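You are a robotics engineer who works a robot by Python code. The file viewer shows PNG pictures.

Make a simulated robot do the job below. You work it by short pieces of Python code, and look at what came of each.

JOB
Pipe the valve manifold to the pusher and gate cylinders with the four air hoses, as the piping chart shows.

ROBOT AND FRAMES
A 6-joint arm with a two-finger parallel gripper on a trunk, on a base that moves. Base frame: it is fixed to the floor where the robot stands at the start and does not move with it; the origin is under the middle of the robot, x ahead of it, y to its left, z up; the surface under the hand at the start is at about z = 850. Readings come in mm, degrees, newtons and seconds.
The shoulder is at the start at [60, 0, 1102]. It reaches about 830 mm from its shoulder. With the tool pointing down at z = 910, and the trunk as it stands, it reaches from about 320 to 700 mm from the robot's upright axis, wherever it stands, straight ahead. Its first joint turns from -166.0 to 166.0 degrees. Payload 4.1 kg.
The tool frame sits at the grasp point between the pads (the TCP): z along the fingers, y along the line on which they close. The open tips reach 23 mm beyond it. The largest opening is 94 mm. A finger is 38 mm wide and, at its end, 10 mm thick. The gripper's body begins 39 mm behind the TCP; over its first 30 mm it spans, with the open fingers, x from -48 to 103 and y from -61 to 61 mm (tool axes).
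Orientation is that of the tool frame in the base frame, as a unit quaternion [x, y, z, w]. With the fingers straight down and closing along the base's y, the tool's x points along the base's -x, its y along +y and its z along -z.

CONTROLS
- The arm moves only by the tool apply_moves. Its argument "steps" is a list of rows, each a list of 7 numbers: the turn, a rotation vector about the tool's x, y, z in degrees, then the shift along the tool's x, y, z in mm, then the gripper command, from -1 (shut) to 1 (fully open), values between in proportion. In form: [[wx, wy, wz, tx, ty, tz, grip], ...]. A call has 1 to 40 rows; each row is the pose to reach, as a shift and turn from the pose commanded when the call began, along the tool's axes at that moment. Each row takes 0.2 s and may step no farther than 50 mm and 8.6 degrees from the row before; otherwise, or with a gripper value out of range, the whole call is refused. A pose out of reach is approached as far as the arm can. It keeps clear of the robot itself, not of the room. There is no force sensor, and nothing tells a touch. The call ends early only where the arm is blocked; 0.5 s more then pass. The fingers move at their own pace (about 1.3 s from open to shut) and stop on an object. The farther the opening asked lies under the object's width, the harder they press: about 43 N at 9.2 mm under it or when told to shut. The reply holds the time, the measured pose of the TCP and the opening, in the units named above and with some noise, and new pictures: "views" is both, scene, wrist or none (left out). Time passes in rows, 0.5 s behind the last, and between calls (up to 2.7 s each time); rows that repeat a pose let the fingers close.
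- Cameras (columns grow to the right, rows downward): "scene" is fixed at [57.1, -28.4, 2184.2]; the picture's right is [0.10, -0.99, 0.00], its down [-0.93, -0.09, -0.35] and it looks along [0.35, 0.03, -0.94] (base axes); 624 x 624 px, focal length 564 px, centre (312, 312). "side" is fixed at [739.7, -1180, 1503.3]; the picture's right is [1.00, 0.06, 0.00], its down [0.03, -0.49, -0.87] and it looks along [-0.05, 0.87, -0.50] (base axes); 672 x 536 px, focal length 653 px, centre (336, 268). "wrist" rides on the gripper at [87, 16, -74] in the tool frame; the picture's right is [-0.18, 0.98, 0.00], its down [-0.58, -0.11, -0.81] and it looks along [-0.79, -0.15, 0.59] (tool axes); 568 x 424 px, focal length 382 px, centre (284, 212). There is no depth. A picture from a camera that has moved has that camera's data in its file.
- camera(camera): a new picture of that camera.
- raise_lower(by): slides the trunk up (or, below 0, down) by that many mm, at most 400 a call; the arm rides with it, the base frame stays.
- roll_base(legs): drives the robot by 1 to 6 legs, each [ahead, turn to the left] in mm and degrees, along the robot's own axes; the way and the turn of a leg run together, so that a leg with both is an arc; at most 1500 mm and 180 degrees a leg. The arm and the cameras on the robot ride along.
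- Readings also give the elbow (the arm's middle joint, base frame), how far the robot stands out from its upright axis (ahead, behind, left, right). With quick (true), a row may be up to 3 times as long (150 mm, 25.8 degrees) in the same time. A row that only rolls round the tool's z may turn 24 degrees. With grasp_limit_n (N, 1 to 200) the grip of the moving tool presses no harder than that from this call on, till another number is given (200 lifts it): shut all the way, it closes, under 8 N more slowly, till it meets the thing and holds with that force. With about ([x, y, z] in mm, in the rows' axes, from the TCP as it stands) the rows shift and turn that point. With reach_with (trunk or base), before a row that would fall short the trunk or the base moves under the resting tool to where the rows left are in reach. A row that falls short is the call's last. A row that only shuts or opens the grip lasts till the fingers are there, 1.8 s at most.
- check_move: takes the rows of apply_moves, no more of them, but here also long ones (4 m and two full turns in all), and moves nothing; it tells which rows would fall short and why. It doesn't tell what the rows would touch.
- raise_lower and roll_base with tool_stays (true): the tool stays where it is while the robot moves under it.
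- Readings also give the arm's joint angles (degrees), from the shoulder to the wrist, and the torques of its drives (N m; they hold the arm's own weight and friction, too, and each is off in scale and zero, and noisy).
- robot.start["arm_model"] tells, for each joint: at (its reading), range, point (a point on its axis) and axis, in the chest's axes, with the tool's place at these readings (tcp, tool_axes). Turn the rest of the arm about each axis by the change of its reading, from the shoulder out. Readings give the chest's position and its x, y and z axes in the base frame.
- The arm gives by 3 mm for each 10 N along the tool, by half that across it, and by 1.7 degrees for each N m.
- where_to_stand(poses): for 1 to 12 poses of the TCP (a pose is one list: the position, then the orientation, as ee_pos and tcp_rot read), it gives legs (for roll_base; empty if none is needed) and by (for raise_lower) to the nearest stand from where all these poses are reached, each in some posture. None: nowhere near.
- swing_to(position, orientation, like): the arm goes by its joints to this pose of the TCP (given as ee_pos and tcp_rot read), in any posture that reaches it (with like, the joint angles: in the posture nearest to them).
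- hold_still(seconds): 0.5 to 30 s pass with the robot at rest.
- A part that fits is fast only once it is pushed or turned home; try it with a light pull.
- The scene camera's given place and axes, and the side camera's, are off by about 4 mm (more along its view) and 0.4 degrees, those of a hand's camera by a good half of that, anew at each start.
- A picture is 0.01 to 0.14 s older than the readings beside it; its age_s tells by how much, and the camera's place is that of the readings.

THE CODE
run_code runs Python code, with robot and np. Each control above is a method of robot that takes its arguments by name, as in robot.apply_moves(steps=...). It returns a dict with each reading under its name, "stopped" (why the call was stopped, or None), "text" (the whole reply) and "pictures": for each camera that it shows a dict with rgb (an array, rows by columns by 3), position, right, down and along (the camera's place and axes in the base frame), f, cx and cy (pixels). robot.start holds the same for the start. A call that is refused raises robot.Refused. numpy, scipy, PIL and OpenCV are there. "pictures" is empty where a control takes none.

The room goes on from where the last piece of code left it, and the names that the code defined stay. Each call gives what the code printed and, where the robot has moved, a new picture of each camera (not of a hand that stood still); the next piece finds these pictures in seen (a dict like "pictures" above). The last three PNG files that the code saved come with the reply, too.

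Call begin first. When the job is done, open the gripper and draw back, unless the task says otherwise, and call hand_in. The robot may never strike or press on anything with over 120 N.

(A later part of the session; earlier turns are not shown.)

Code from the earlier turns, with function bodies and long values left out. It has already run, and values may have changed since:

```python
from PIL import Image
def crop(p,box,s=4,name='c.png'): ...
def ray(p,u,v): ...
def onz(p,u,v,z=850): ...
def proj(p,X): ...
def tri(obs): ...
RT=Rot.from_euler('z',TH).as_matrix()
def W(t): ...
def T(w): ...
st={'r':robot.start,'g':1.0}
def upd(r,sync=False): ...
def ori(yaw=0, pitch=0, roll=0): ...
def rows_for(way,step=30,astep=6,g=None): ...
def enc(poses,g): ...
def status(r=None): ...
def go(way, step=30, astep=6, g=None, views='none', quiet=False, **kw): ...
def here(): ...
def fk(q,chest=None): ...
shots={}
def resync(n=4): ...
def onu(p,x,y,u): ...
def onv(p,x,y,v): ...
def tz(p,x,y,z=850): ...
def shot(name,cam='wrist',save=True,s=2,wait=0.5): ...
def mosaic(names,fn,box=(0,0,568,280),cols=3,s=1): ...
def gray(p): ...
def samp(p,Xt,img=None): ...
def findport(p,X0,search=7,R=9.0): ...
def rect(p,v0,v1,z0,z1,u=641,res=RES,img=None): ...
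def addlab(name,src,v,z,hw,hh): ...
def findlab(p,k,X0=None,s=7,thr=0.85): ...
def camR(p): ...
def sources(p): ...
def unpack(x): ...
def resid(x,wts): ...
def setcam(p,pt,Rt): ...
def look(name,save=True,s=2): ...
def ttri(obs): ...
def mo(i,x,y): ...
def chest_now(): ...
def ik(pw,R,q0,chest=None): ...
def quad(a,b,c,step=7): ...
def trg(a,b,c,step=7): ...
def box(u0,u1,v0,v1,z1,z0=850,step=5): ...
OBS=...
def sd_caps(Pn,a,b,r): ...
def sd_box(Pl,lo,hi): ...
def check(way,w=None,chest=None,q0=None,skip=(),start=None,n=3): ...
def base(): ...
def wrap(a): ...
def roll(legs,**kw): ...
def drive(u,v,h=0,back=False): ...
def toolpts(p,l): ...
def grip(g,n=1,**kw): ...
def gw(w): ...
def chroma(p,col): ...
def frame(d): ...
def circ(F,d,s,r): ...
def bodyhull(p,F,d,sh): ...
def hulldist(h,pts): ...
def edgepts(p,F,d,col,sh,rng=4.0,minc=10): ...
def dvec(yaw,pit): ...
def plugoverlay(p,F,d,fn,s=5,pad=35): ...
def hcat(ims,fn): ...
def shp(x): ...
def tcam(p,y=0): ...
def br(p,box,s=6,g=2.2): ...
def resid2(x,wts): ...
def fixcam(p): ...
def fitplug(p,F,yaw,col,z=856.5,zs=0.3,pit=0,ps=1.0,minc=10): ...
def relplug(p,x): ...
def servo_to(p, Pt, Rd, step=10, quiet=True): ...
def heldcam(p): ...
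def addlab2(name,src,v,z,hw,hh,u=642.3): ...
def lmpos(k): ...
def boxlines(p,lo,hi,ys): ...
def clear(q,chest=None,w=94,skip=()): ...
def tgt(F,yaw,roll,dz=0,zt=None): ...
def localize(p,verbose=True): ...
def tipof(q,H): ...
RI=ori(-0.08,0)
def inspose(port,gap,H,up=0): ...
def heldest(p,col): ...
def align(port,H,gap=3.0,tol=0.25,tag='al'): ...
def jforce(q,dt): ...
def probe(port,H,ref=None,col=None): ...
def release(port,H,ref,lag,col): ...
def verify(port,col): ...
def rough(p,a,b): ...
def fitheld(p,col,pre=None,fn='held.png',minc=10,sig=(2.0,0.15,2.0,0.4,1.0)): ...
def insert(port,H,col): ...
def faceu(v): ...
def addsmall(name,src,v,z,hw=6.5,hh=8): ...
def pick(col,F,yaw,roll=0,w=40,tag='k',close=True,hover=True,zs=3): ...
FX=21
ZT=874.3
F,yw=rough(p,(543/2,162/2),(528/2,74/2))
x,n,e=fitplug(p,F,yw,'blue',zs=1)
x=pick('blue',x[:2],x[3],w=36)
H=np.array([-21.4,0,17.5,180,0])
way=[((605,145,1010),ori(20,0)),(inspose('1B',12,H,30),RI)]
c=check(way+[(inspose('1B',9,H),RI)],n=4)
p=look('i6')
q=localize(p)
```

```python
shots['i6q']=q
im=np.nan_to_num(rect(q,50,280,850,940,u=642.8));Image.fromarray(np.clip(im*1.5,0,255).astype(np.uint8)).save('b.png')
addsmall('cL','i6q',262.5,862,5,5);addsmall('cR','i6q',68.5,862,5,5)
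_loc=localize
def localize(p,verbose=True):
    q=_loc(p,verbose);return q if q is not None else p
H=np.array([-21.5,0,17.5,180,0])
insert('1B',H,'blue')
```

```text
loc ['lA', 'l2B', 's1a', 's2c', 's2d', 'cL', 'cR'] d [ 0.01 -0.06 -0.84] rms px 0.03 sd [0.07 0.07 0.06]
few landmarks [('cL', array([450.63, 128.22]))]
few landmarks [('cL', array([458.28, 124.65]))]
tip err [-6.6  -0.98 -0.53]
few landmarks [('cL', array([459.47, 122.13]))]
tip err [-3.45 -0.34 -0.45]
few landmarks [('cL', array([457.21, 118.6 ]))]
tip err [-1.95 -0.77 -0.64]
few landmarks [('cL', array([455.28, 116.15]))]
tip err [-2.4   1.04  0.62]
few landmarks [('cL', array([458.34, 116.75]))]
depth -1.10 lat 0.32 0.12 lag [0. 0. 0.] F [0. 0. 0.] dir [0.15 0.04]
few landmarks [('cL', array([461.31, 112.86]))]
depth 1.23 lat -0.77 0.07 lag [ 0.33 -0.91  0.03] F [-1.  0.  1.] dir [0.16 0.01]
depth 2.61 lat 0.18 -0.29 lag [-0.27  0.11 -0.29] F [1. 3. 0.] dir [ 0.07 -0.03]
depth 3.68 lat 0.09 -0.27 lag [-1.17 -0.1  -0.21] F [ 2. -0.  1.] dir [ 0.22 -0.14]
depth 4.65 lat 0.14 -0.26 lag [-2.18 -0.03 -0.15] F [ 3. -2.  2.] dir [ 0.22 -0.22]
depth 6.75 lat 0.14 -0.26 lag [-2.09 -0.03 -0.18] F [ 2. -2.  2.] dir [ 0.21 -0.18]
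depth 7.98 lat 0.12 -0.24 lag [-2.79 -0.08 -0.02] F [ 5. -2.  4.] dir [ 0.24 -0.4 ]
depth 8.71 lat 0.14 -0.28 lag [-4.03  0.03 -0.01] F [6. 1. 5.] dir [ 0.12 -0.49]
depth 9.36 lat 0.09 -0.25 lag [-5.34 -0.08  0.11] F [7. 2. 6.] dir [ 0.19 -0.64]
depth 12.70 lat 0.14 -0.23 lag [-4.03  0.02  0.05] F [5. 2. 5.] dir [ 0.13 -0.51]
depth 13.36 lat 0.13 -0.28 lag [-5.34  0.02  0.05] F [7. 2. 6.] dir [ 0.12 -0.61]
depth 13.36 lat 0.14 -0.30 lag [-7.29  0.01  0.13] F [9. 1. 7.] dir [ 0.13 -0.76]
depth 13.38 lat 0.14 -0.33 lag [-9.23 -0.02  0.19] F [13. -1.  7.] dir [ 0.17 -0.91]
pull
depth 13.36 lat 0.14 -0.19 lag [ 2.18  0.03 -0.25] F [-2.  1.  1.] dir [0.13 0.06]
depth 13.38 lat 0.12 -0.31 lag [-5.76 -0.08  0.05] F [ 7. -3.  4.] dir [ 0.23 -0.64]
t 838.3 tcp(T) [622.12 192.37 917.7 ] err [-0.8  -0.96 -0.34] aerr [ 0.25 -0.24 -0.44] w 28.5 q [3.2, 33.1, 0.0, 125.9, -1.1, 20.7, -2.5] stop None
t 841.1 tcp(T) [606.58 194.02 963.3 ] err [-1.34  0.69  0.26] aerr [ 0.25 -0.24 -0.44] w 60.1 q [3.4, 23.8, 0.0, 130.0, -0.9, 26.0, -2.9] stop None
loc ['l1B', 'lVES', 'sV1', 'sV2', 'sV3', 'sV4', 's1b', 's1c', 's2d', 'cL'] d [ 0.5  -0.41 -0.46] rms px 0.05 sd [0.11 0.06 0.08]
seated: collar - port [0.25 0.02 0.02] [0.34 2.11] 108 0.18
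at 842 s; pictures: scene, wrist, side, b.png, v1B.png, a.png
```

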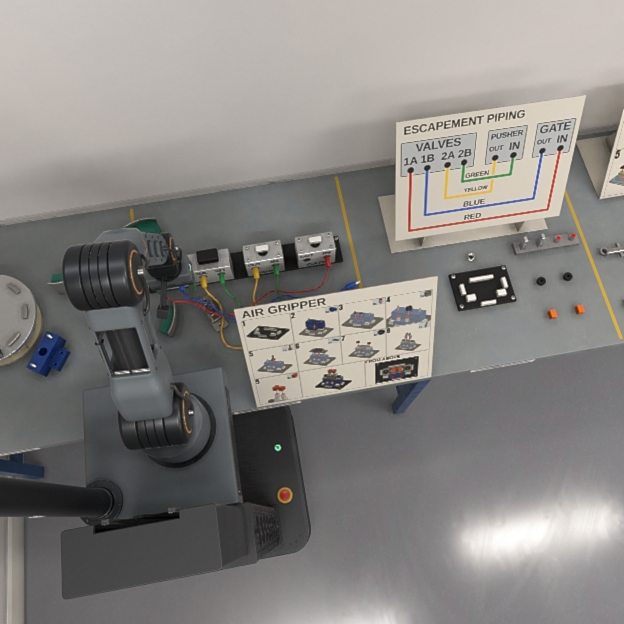

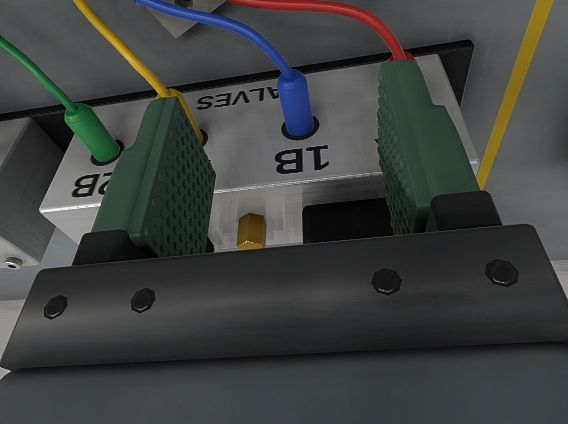

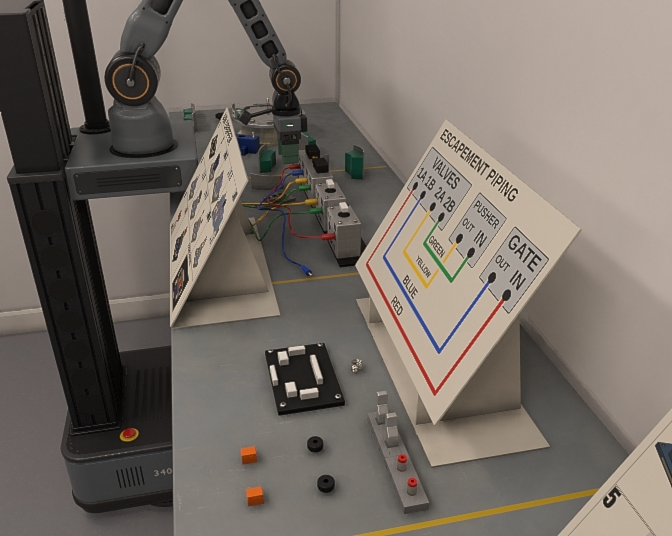

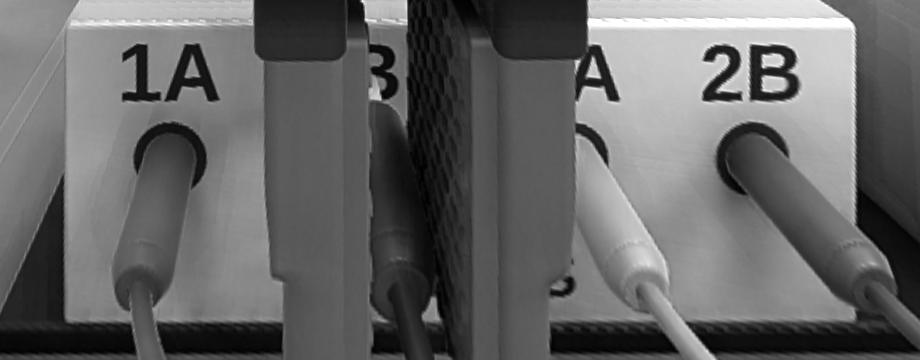

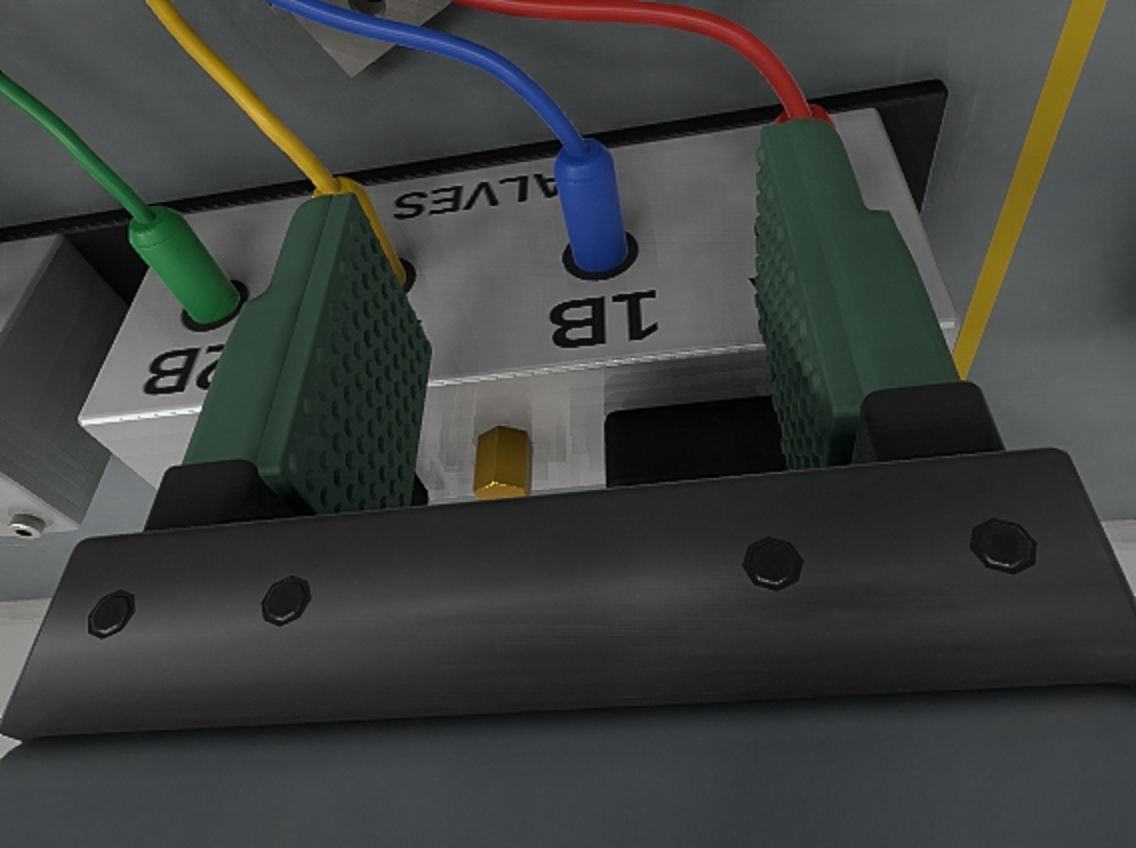

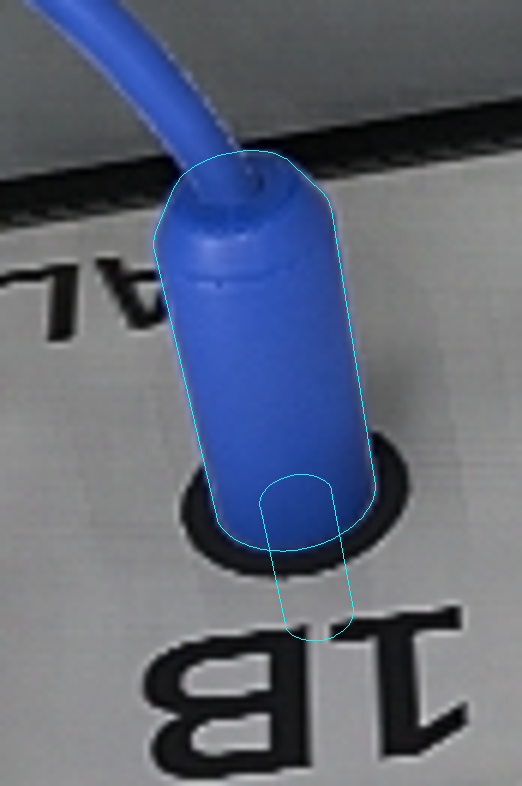

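```python
D=seen['side'];F,yw=rough(D,(310,273.5),(302,267));print(F,yw)
way=[((607,170,1020),ori(0,0)),((607,60,1025),ori(-25,0)),((600,-80,1015),ori(-60,0))]
c=check(way);assert c[0]>12 and c[1]<1
go(way)
roll([[87,0]],tool_stays=True);resync(1)
way=[((575,-175,975),ori(-65,0))]
c=check(way);assert c[0]>12 and c[1]<1
go(way,g=gw(40));look('k')
```

```text
[ 580.08 -241.84  856.5 ] -69.52929415336159
ik err 0.0 dq 4 q [ 41.  29.   0. 107.   0.  44.  19.] [(31, 'rail', 'fing', [608.0, 186.0, 982.0]), (56, 'board', 'cam', [605.0, 13.0, 1022.0]), (72, 'greenF', 'fing', [608.0, 186.0, 982.0])]
t 844.9 tcp(T) [ 599.42  -82.73 1013.9 ] err [-0.58 -2.73 -1.1 ] aerr [-0.36  0.02 -0.31] w 60.1 q [41.6, 29.5, 0.0, 106.3, 0.4, 44.0, 17.7] stop None
base (array([ 293.22,  214.28, 1154.1 ]), np.float64(-0.18604328467053108)) None
t 847.3 tcp(T) [ 599.9   -82.86 1014.2 ] err [-86.69  -2.07   0.08] aerr [-0.24 -0.01 -0.36] w 60.1 q [50.1, 21.1, 0.0, 120.3, 0.4, 38.5, 9.0] stop None
ik err 0.0 dq 3 q [ 60.  35.   0. 106.   0.  39.   5.] [(28, 'rail', 'fing', [575.0, -175.0, 975.0]), (60, 'board', 'body', [580.0, -156.0, 983.0]), (155, 'chart', 'body', [575.0, -175.0, 975.0])]
t 849.1 tcp(T) [ 575.76 -173.94  974.7 ] err [ 0.76  1.06 -0.3 ] aerr [-0.26 -0.01 -0.23] w 40.5 q [60.3, 34.6, 0.0, 106.4, 0.4, 39.0, 3.9] stop None
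at 850 s; pictures: scene, wrist, side, k.png
```

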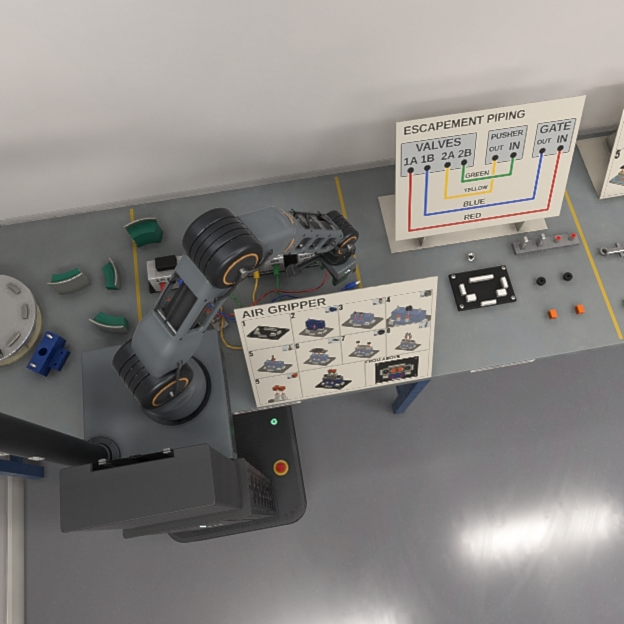

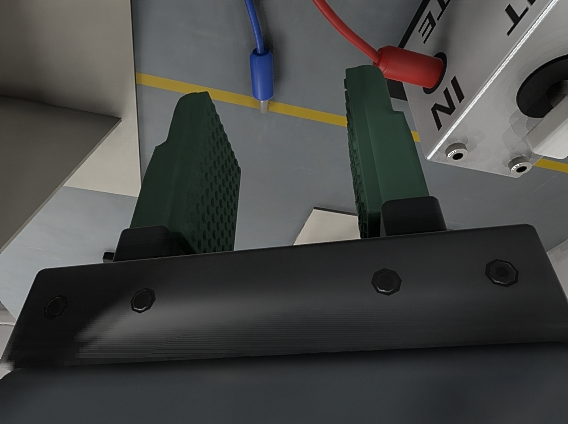

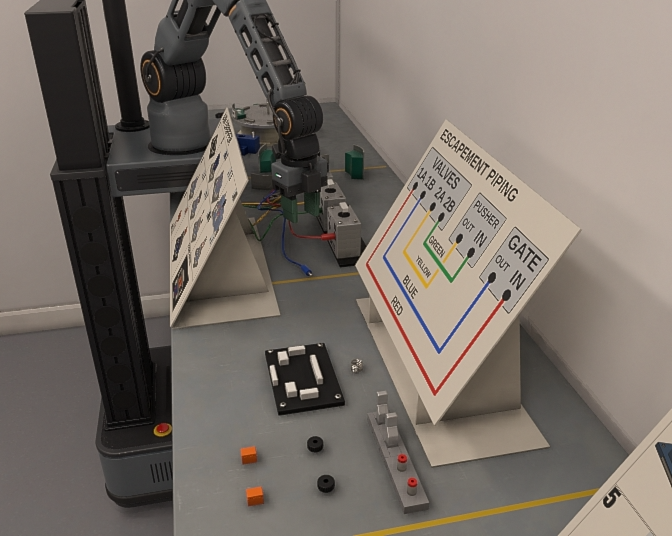

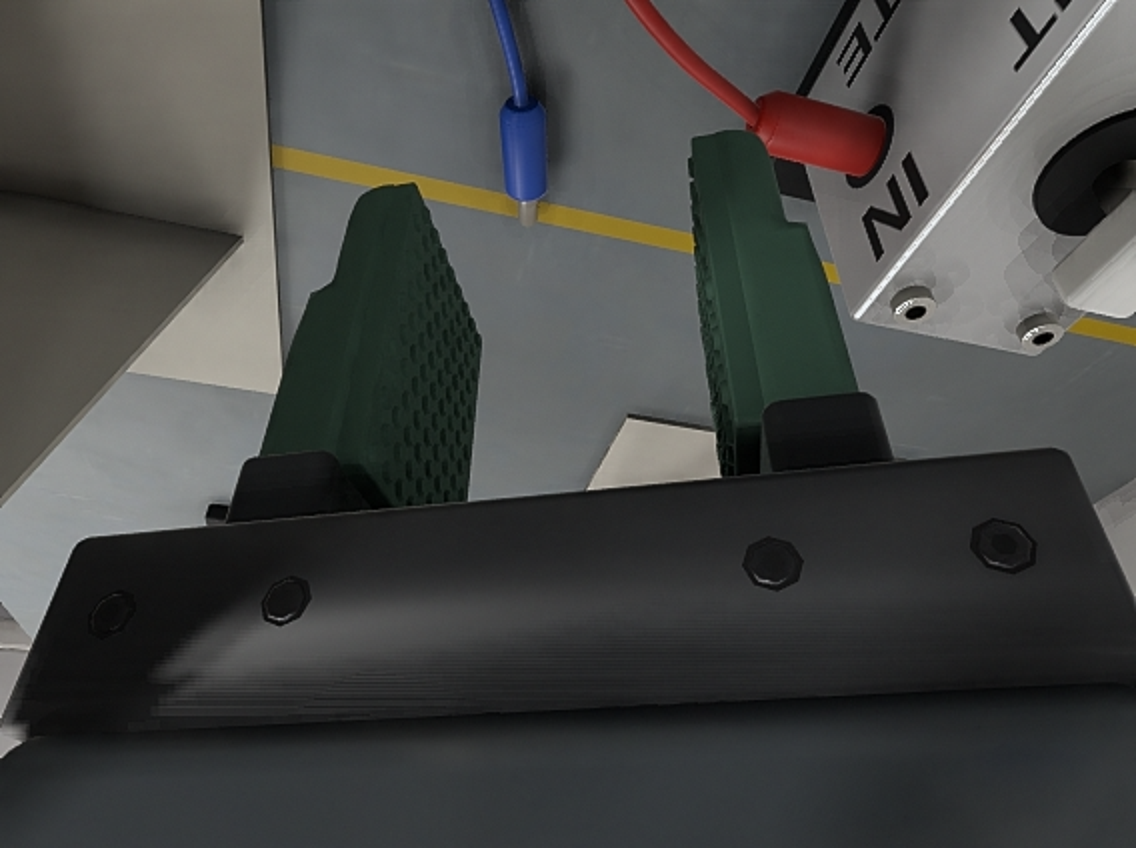

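```python
print(here(), base())
p=shots['k']
F,yw=rough(p,(526/2,193/2),(521/2,107/2)); print(F,yw)
x,n,e=fitplug(p,F,yw,'blue',zs=1); print(x,n,e)
print(check([tgt(x[:2],x[3],0,30),tgt(x[:2],x[3],0)],w=34))
from PIL import Image
Image.fromarray(p['rgb']).resize((1136,848)).save('k.png')
```

```text
[ 575. -175.  975.] (array([ 293.32,  214.25, 1154.1 ]), np.float64(-0.17501784832865022))
[ 576.69 -237.07  856.5 ] -75.14313268970295
[ 576.35 -235.53  856.53  -75.75    0.19] 85 0.187494509748376
ik err 0.0 dq 3 q [63. 52.  0. 95. -0. 33. 13.] [(10, 'rail', 'body', [571.0, -215.0, 889.0]), (42, 'board', 'fore', [571.0, -215.0, 874.0]), (96, 'chart', 'body', [571.0, -215.0, 874.0])]
(10, np.float64(0.0004113004750720961))
at 850 s; pictures: k.png
```

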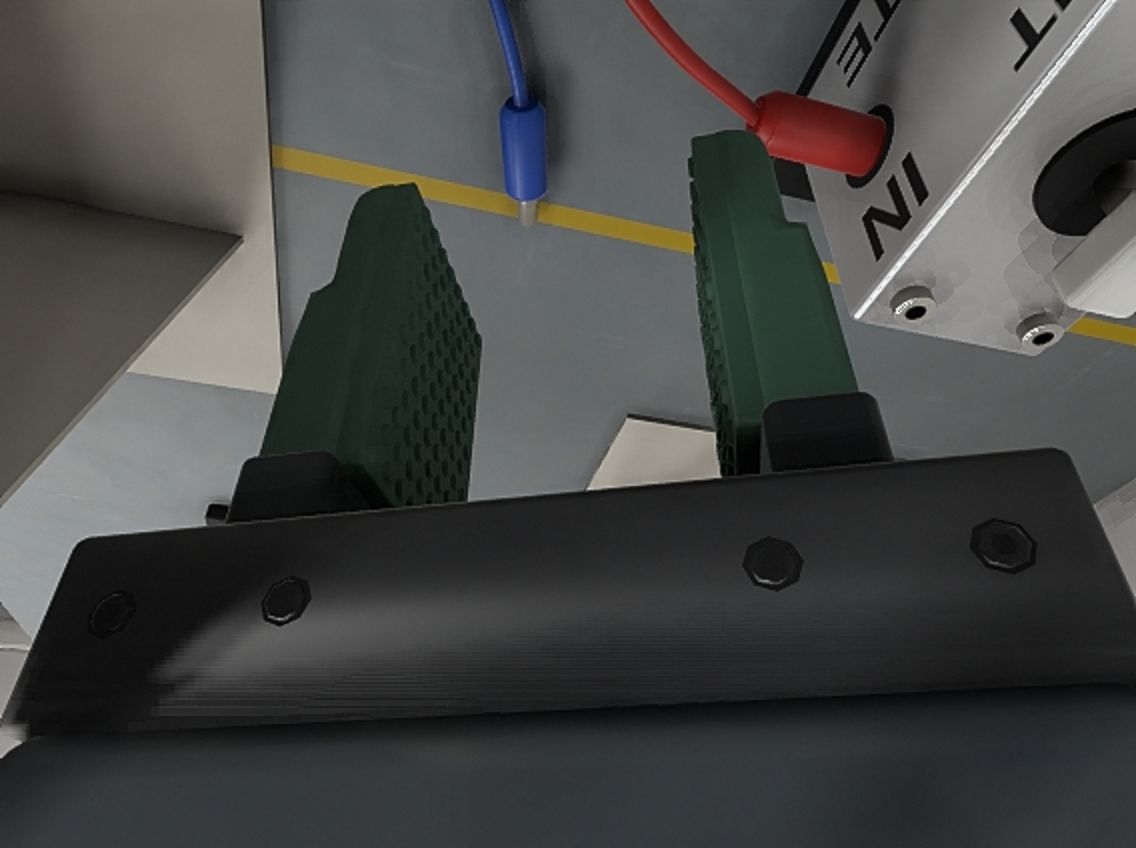

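```python
print(FX,ZT)
x=pick('blue',x[:2],x[3],w=32)
print(here(), st['r']['grip_width'])
go([(here()+(0,0,15),None)],step=8)
h=fitheld(look('h'),'blue'); print(st['pre'])
```

```text
21 874.3
plug [ 576.69 -234.17  857.56  -75.49    0.21] 122 0.19 in tool [-20.9   -1.04  46.13] [-1.  0. -0.]
plug [ 576.89 -233.87  858.12  -75.52    0.24] 129 0.18 in tool [-19.74   0.69  25.56] [-1.  0. -0.]
plug [ 576.85 -233.92  858.43  -75.48    0.12] 128 0.19 in tool [-21.23   0.23  17.6 ] [-1.  0. -0.]
t 854.9 tcp(T) [ 571.38 -213.15  875.9 ] err [0.9  0.76 0.72] aerr [-0.22  0.13  0.09] w 17.5 q [62.9, 52.2, 0.0, 95.5, 0.1, 32.4, 12.5] stop None
t 856.1 tcp(T) [ 571.38 -213.15  875.8 ] err [0.9  0.76 0.62] aerr [-0.17  0.23  0.09] w 11.5 q [62.9, 52.2, 0.0, 95.5, 0.1, 32.4, 12.5] stop None
[ 570.48 -213.91  875.18] 11.5
t 856.9 tcp(T) [ 571.22 -214.46  890.5 ] err [ 0.74 -0.54  0.32] aerr [-0.22  0.13  0.09] w 11.5 q [62.8, 50.1, 0.0, 96.1, 0.1, 33.9, 12.6] stop None
held [-21.46   0.03  17.68 180.04  -1.09] 65 0.21 tip [-34.65   0.02  17.43]
(array([-21.23,   0.23,  17.6 ]), array([-1.,  0., -0.]))
at 857 s; pictures: scene, wrist, side, pick.png, h.png, held.png
```

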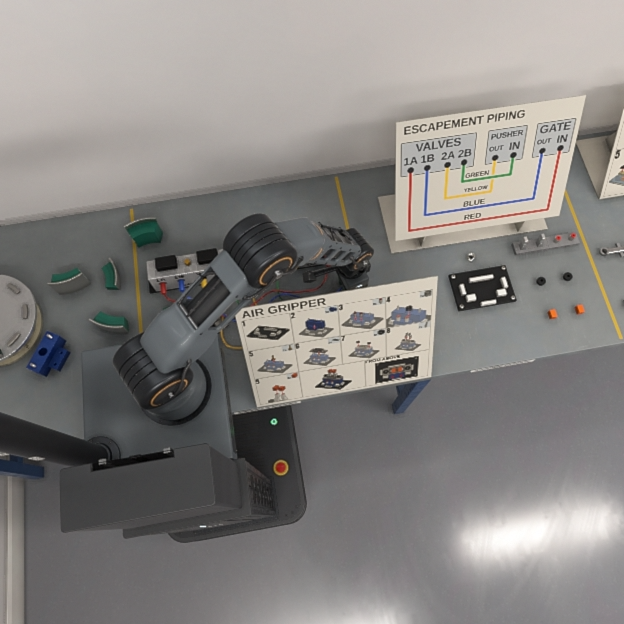

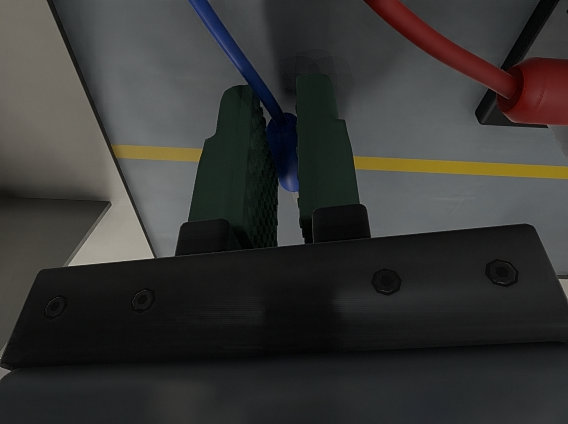

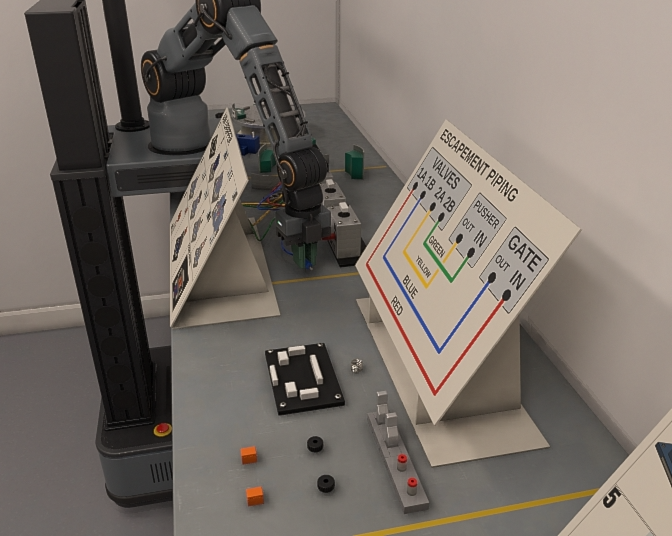

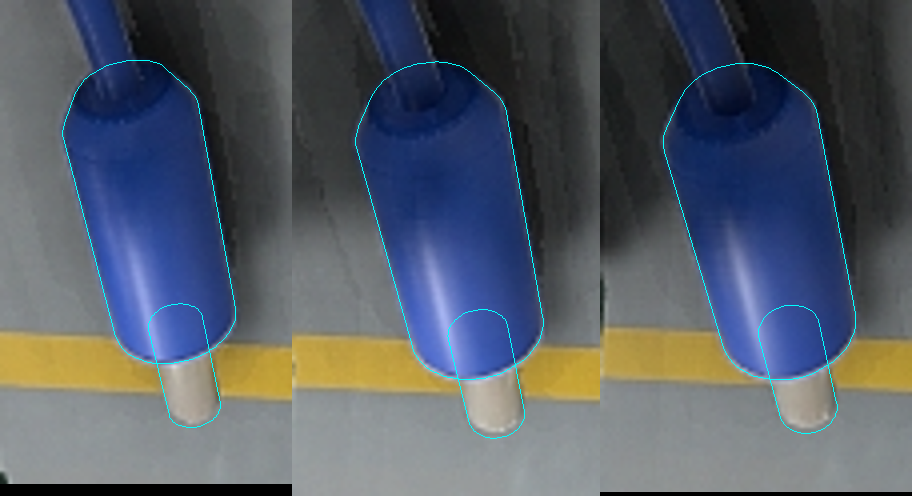

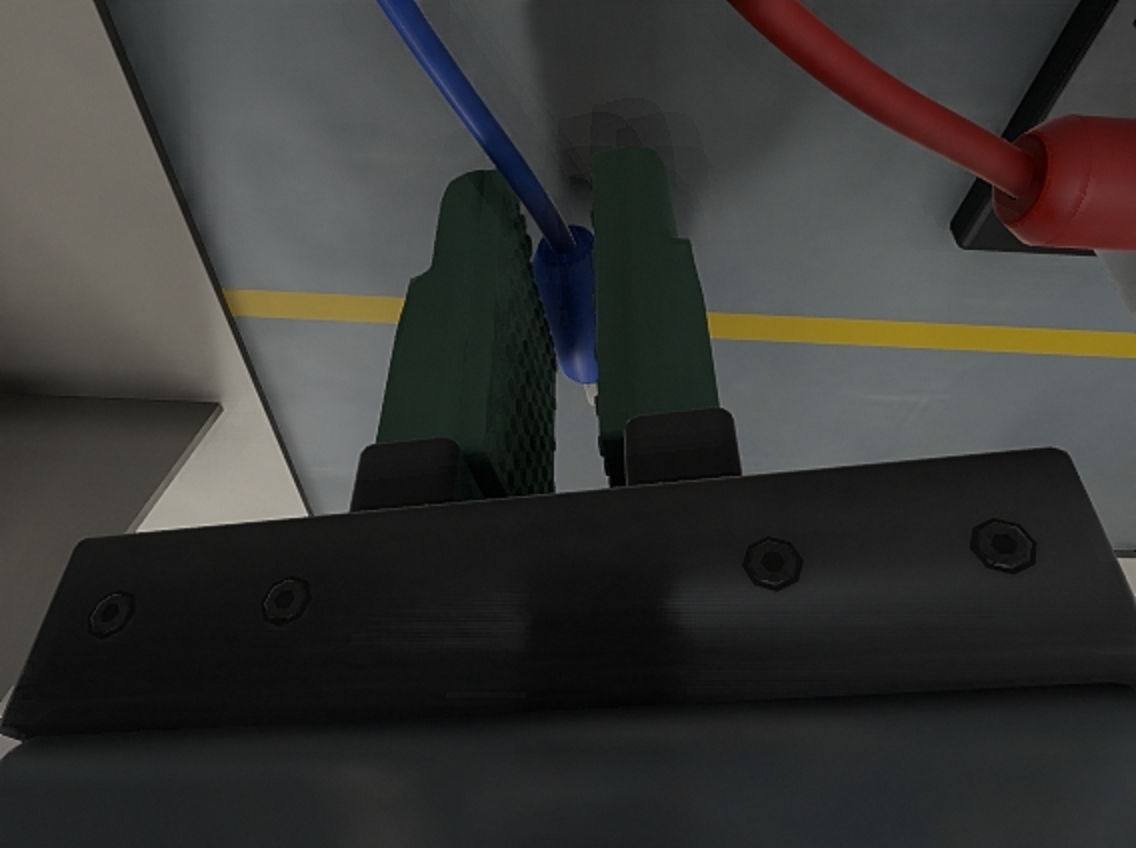

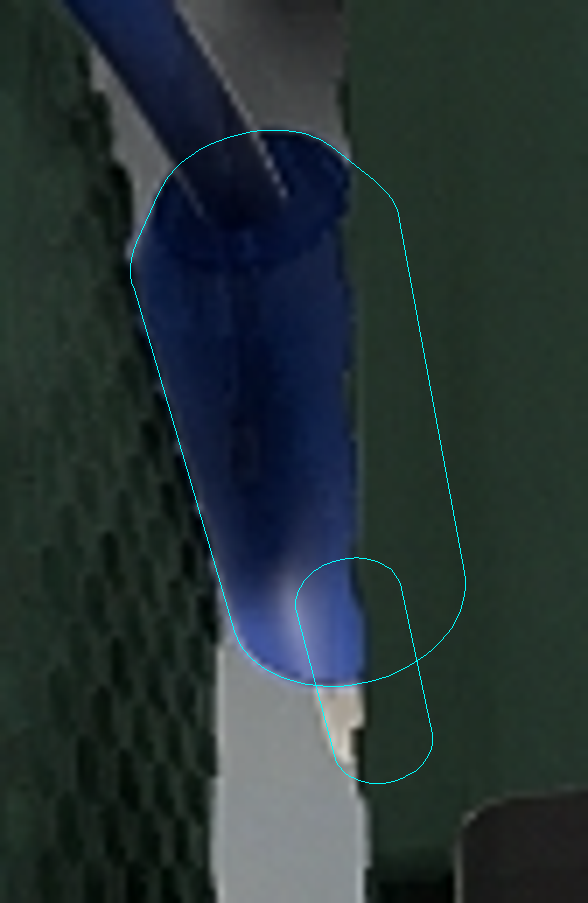

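```python
H=np.array([-21.35,0,17.65,180,0])
tp=inspose('GO',15,H,30); print(tp, RT.T@RI)
way=[((565,-205,965),None),((570,-150,968),ori(-35,0)),((580,tp[1],968),RI),(tp,RI)]
c=check(way); print(c)
if c[0]>3 and c[1]<1:
    go(way[:3],step=14,astep=5)
    p=look('a')
```

```text
[ 592.81 -122.44  948.38] [[-1.  0.  0.]
 [ 0.  1.  0.]
 [ 0.  0. -1.]]
ik err 0.0 dq 6 q [ 54.  34.   0. 114.  -0.  32. -54.] [(19, 'rail', 'body', [569.0, -212.0, 909.0]), (24, 'board', 'cam', [576.0, -133.0, 968.0]), (104, 'chart', 'body', [569.0, -212.0, 909.0])]
(19, np.float64(0.0007005050979387306))
t 862.3 tcp(T) [ 581.02 -120.41  969.3 ] err [1.02 2.02 1.3 ] aerr [ 0.03 -0.23 -0.18] w 11.5 q [55.8, 30.0, 0.0, 116.5, 0.3, 33.3, -56.4] stop None
at 863 s; pictures: scene, wrist, side, a.png
```

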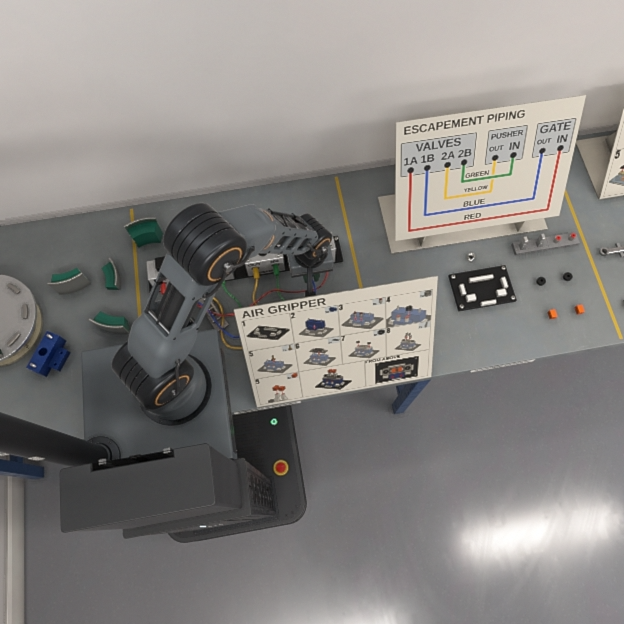

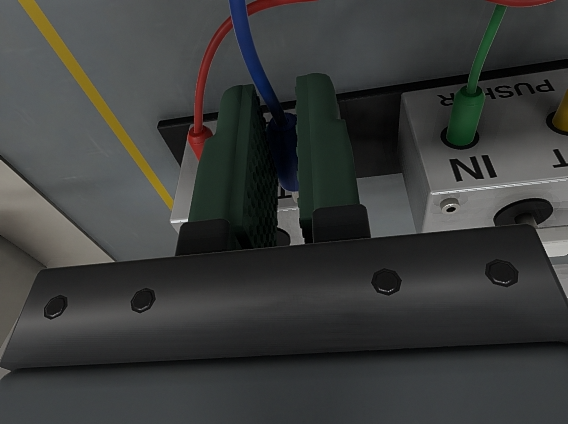

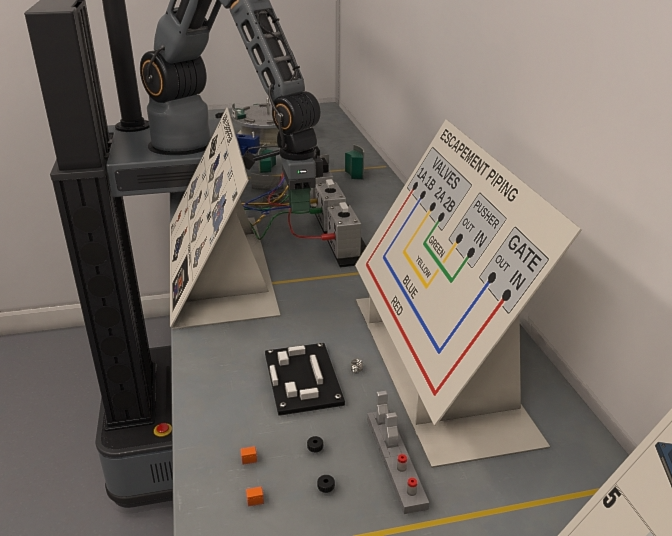

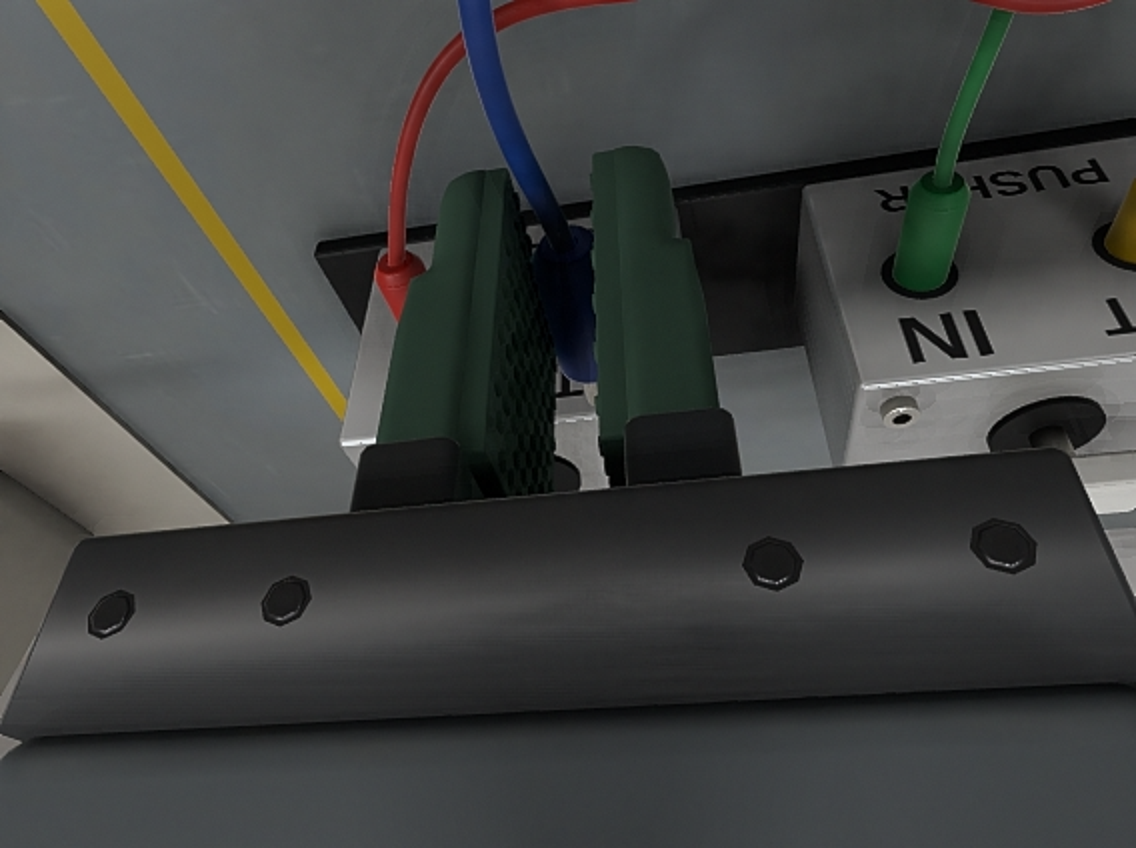

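```python
go([(tp,RI)],step=10)
p=look('a');q=localize(p)
h=fitheld(p,'blue')
```

```text
t 863.8 tcp(T) [ 594.17 -123.15  948.9 ] err [ 1.36 -0.71  0.52] aerr [ 0.03 -0.23 -0.18] w 11.5 q [54.3, 33.9, 0.0, 114.4, 0.4, 31.5, -54.8] stop None
loc ['lIN', 'sP1', 'sP4'] d [ 0.72  0.53 -0.39] rms px 0.06 sd [0.32 0.16 0.25]
held [-20.89  -0.02  17.56 180.    -0.13] 18 0.16 tip [-34.09  -0.02  17.53]
at 864 s; pictures: scene, wrist, side, a.png, held.png
```

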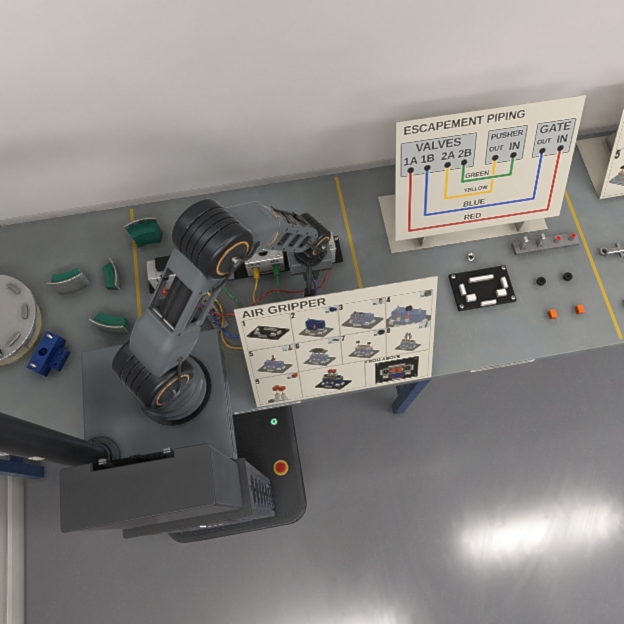

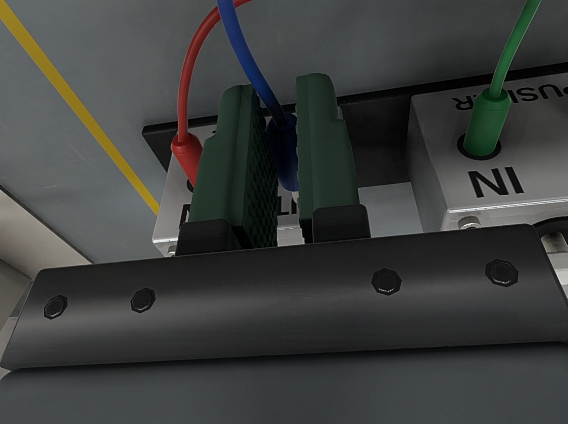

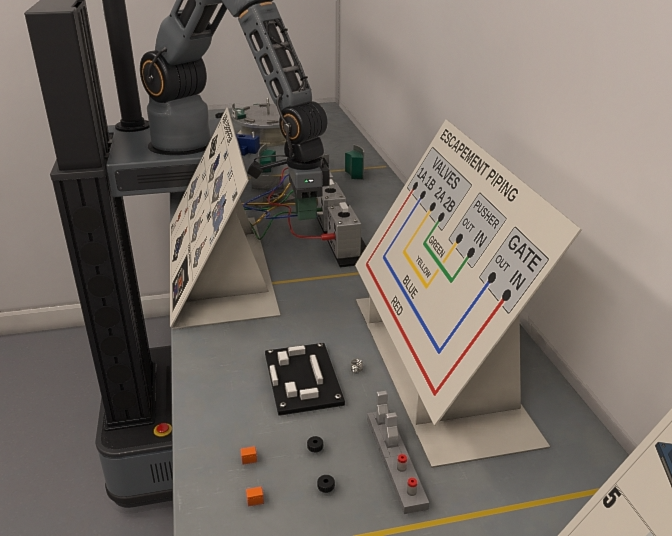

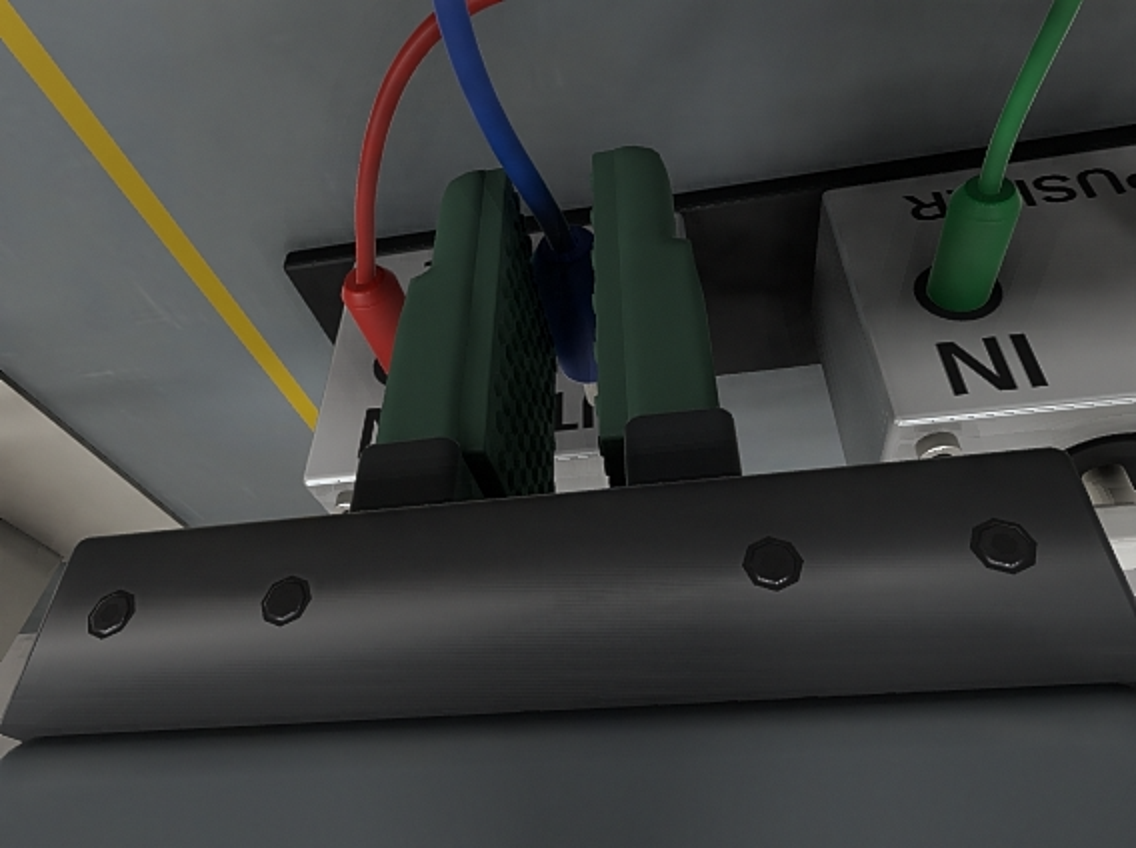

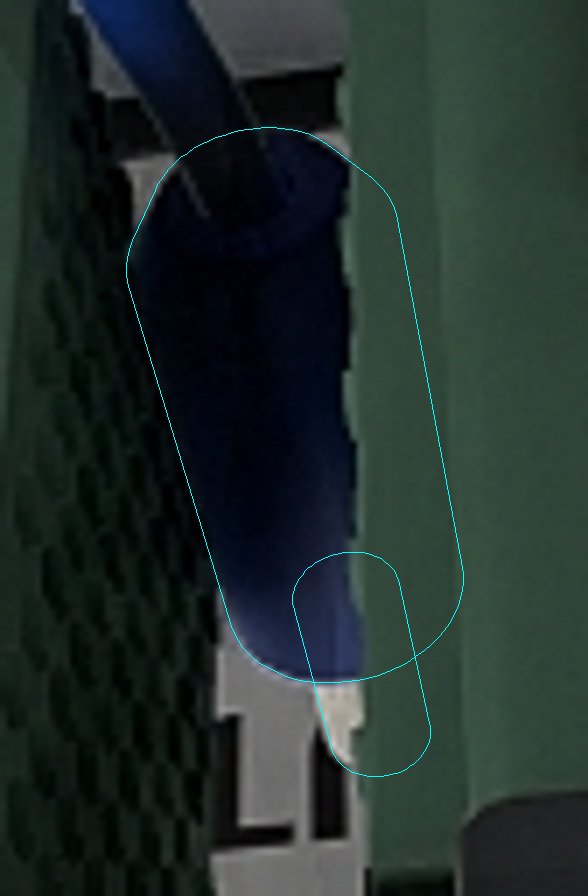

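```python
H=np.array([-21.2,0,17.6,180,0])
ok=insert('GO',H,'blue'); print(ok)
```

```text
loc ['lIN', 'sP1', 'sP4'] d [ 0.73  0.52 -0.39] rms px 0.06 sd [0.32 0.16 0.25]
few landmarks [('sP4', array([486.37, 138.55]))]
few landmarks [('sP4', array([488.31, 131.6 ]))]
tip err [-5.17  0.12  0.27]
few landmarks [('sP4', array([488.27, 131.7 ]))]
depth -5.17 lat 0.12 0.23 lag [0. 0. 0.] F [0. 0. 0.] dir [0.04 0.23]
few landmarks [('sP4', array([490.69, 128.4 ]))]
depth -2.97 lat -0.56 -0.28 lag [ 0.2  -0.6  -0.38] F [-0.  0.  1.] dir [0.03 0.23]
few landmarks [('sP4', array([488.99, 125.3 ]))]
depth -1.03 lat 0.74 0.94 lag [0.14 0.35 0.66] F [ 0. -0. -0.] dir [0.05 0.25]
few landmarks [('sP4', array([492.88, 122.32]))]
depth 0.71 lat -0.62 -0.08 lag [-0.13 -0.61 -0.  ] F [-0.  0.  2.] dir [0.   0.26]
few landmarks [('sP4', array([492.79, 118.58]))]
depth 1.97 lat -0.20 -0.15 lag [-0.89 -0.23 -0.12] F [ 3.  0. -3.] dir [0.05 0.34]
few landmarks [('sP4', array([493.75, 115.97]))]
depth 3.63 lat -0.49 0.46 lag [-1.24 -0.43  0.48] F [ 5.  2. -4.] dir [-0.07  0.36]
few landmarks [('sP4', array([494.99, 111.42]))]
depth 6.01 lat 0.18 0.25 lag [-0.85  0.11  0.3 ] F [ 4. -0. -3.] dir [0.08 0.32]
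few landmarks [('sP4', array([495.8 , 109.31]))]
depth 7.10 lat 0.22 0.37 lag [-1.72  0.32  0.48] F [ 8.  4. -3.] dir [-0.17  0.22]
few landmarks [('sP4', array([496.03, 107.77]))]
depth 7.92 lat -0.03 0.52 lag [-2.84  0.1   0.75] F [10.  6.  2.] dir [-0.22  0.02]
few landmarks [('sP4', array([496.41, 106.03]))]
depth 9.22 lat 0.40 0.34 lag [-3.53  0.36  0.59] F [13.  4. -1.] dir [ 0.01 -0.03]
few landmarks [('sP4', array([498.38, 100.6 ]))]
depth 11.50 lat 0.47 0.37 lag [-3.27  0.54  0.58] F [12.  5. -1.] dir [-0.11  0.04]
few landmarks [('sP4', array([499.43,  97.46]))]
depth 13.37 lat 0.05 0.51 lag [-3.41  0.1   0.71] F [11.  5. -1.] dir [-0.1   0.05]
few landmarks [('sP4', array([499.23,  97.29]))]
depth 13.53 lat 0.09 0.22 lag [-5.17  0.13  0.57] F [17.  7. -0.] dir [-0.1  -0.19]
few landmarks [('sP4', array([498.74,  97.09]))]
depth 13.62 lat -0.13 0.78 lag [-7.03 -0.13  1.24] F [26. 10.  0.] dir [-0.1  -0.37]
few landmarks [('sP4', array([498.31,  96.82]))]
depth 13.77 lat 0.18 0.66 lag [-8.78  0.16  1.3 ] F [31. 14.  5.] dir [-0.16 -0.68]
pull
few landmarks [('sP4', array([499.67,  97.47]))]
depth 14.12 lat -0.04 -0.10 lag [ 2.5  -0.04 -0.13] F [-7. -2.  1.] dir [0.03 0.45]
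few landmarks [('sP4', array([498.86,  96.98]))]
depth 14.04 lat 0.12 0.38 lag [-5.82  0.13  0.83] F [21. 11.  5.] dir [-0.12 -0.36]
t 891.6 tcp(T) [ 622.72 -122.28  918.5 ] err [0.5  0.34 0.71] aerr [ 0.    0.04 -0.24] w 28.3 q [51.3, 40.5, 0.0, 109.3, 0.1, 30.1, -51.5] stop None
t 894.4 tcp(T) [ 607.21 -123.04  963.2 ] err [-0.01 -0.42  0.41] aerr [ 0.    0.04 -0.13] w 60.4 q [52.9, 33.0, 0.0, 112.4, 0.2, 34.5, -53.2] stop None
loc ['lIN', 'lOUTg', 'lTE', 'sP1', 'sG1', 'sG2', 'sG3', 'sO3', 'sO4'] d [ 0.54  0.1  -0.71] rms px 0.05 sd [0.11 0.07 0.07]
seated: collar - port [ 0.08 -0.05 -0.03] [0.04 0.31] 107 0.18
True
at 895 s; pictures: scene, wrist, side, vGO.png, a.png
```

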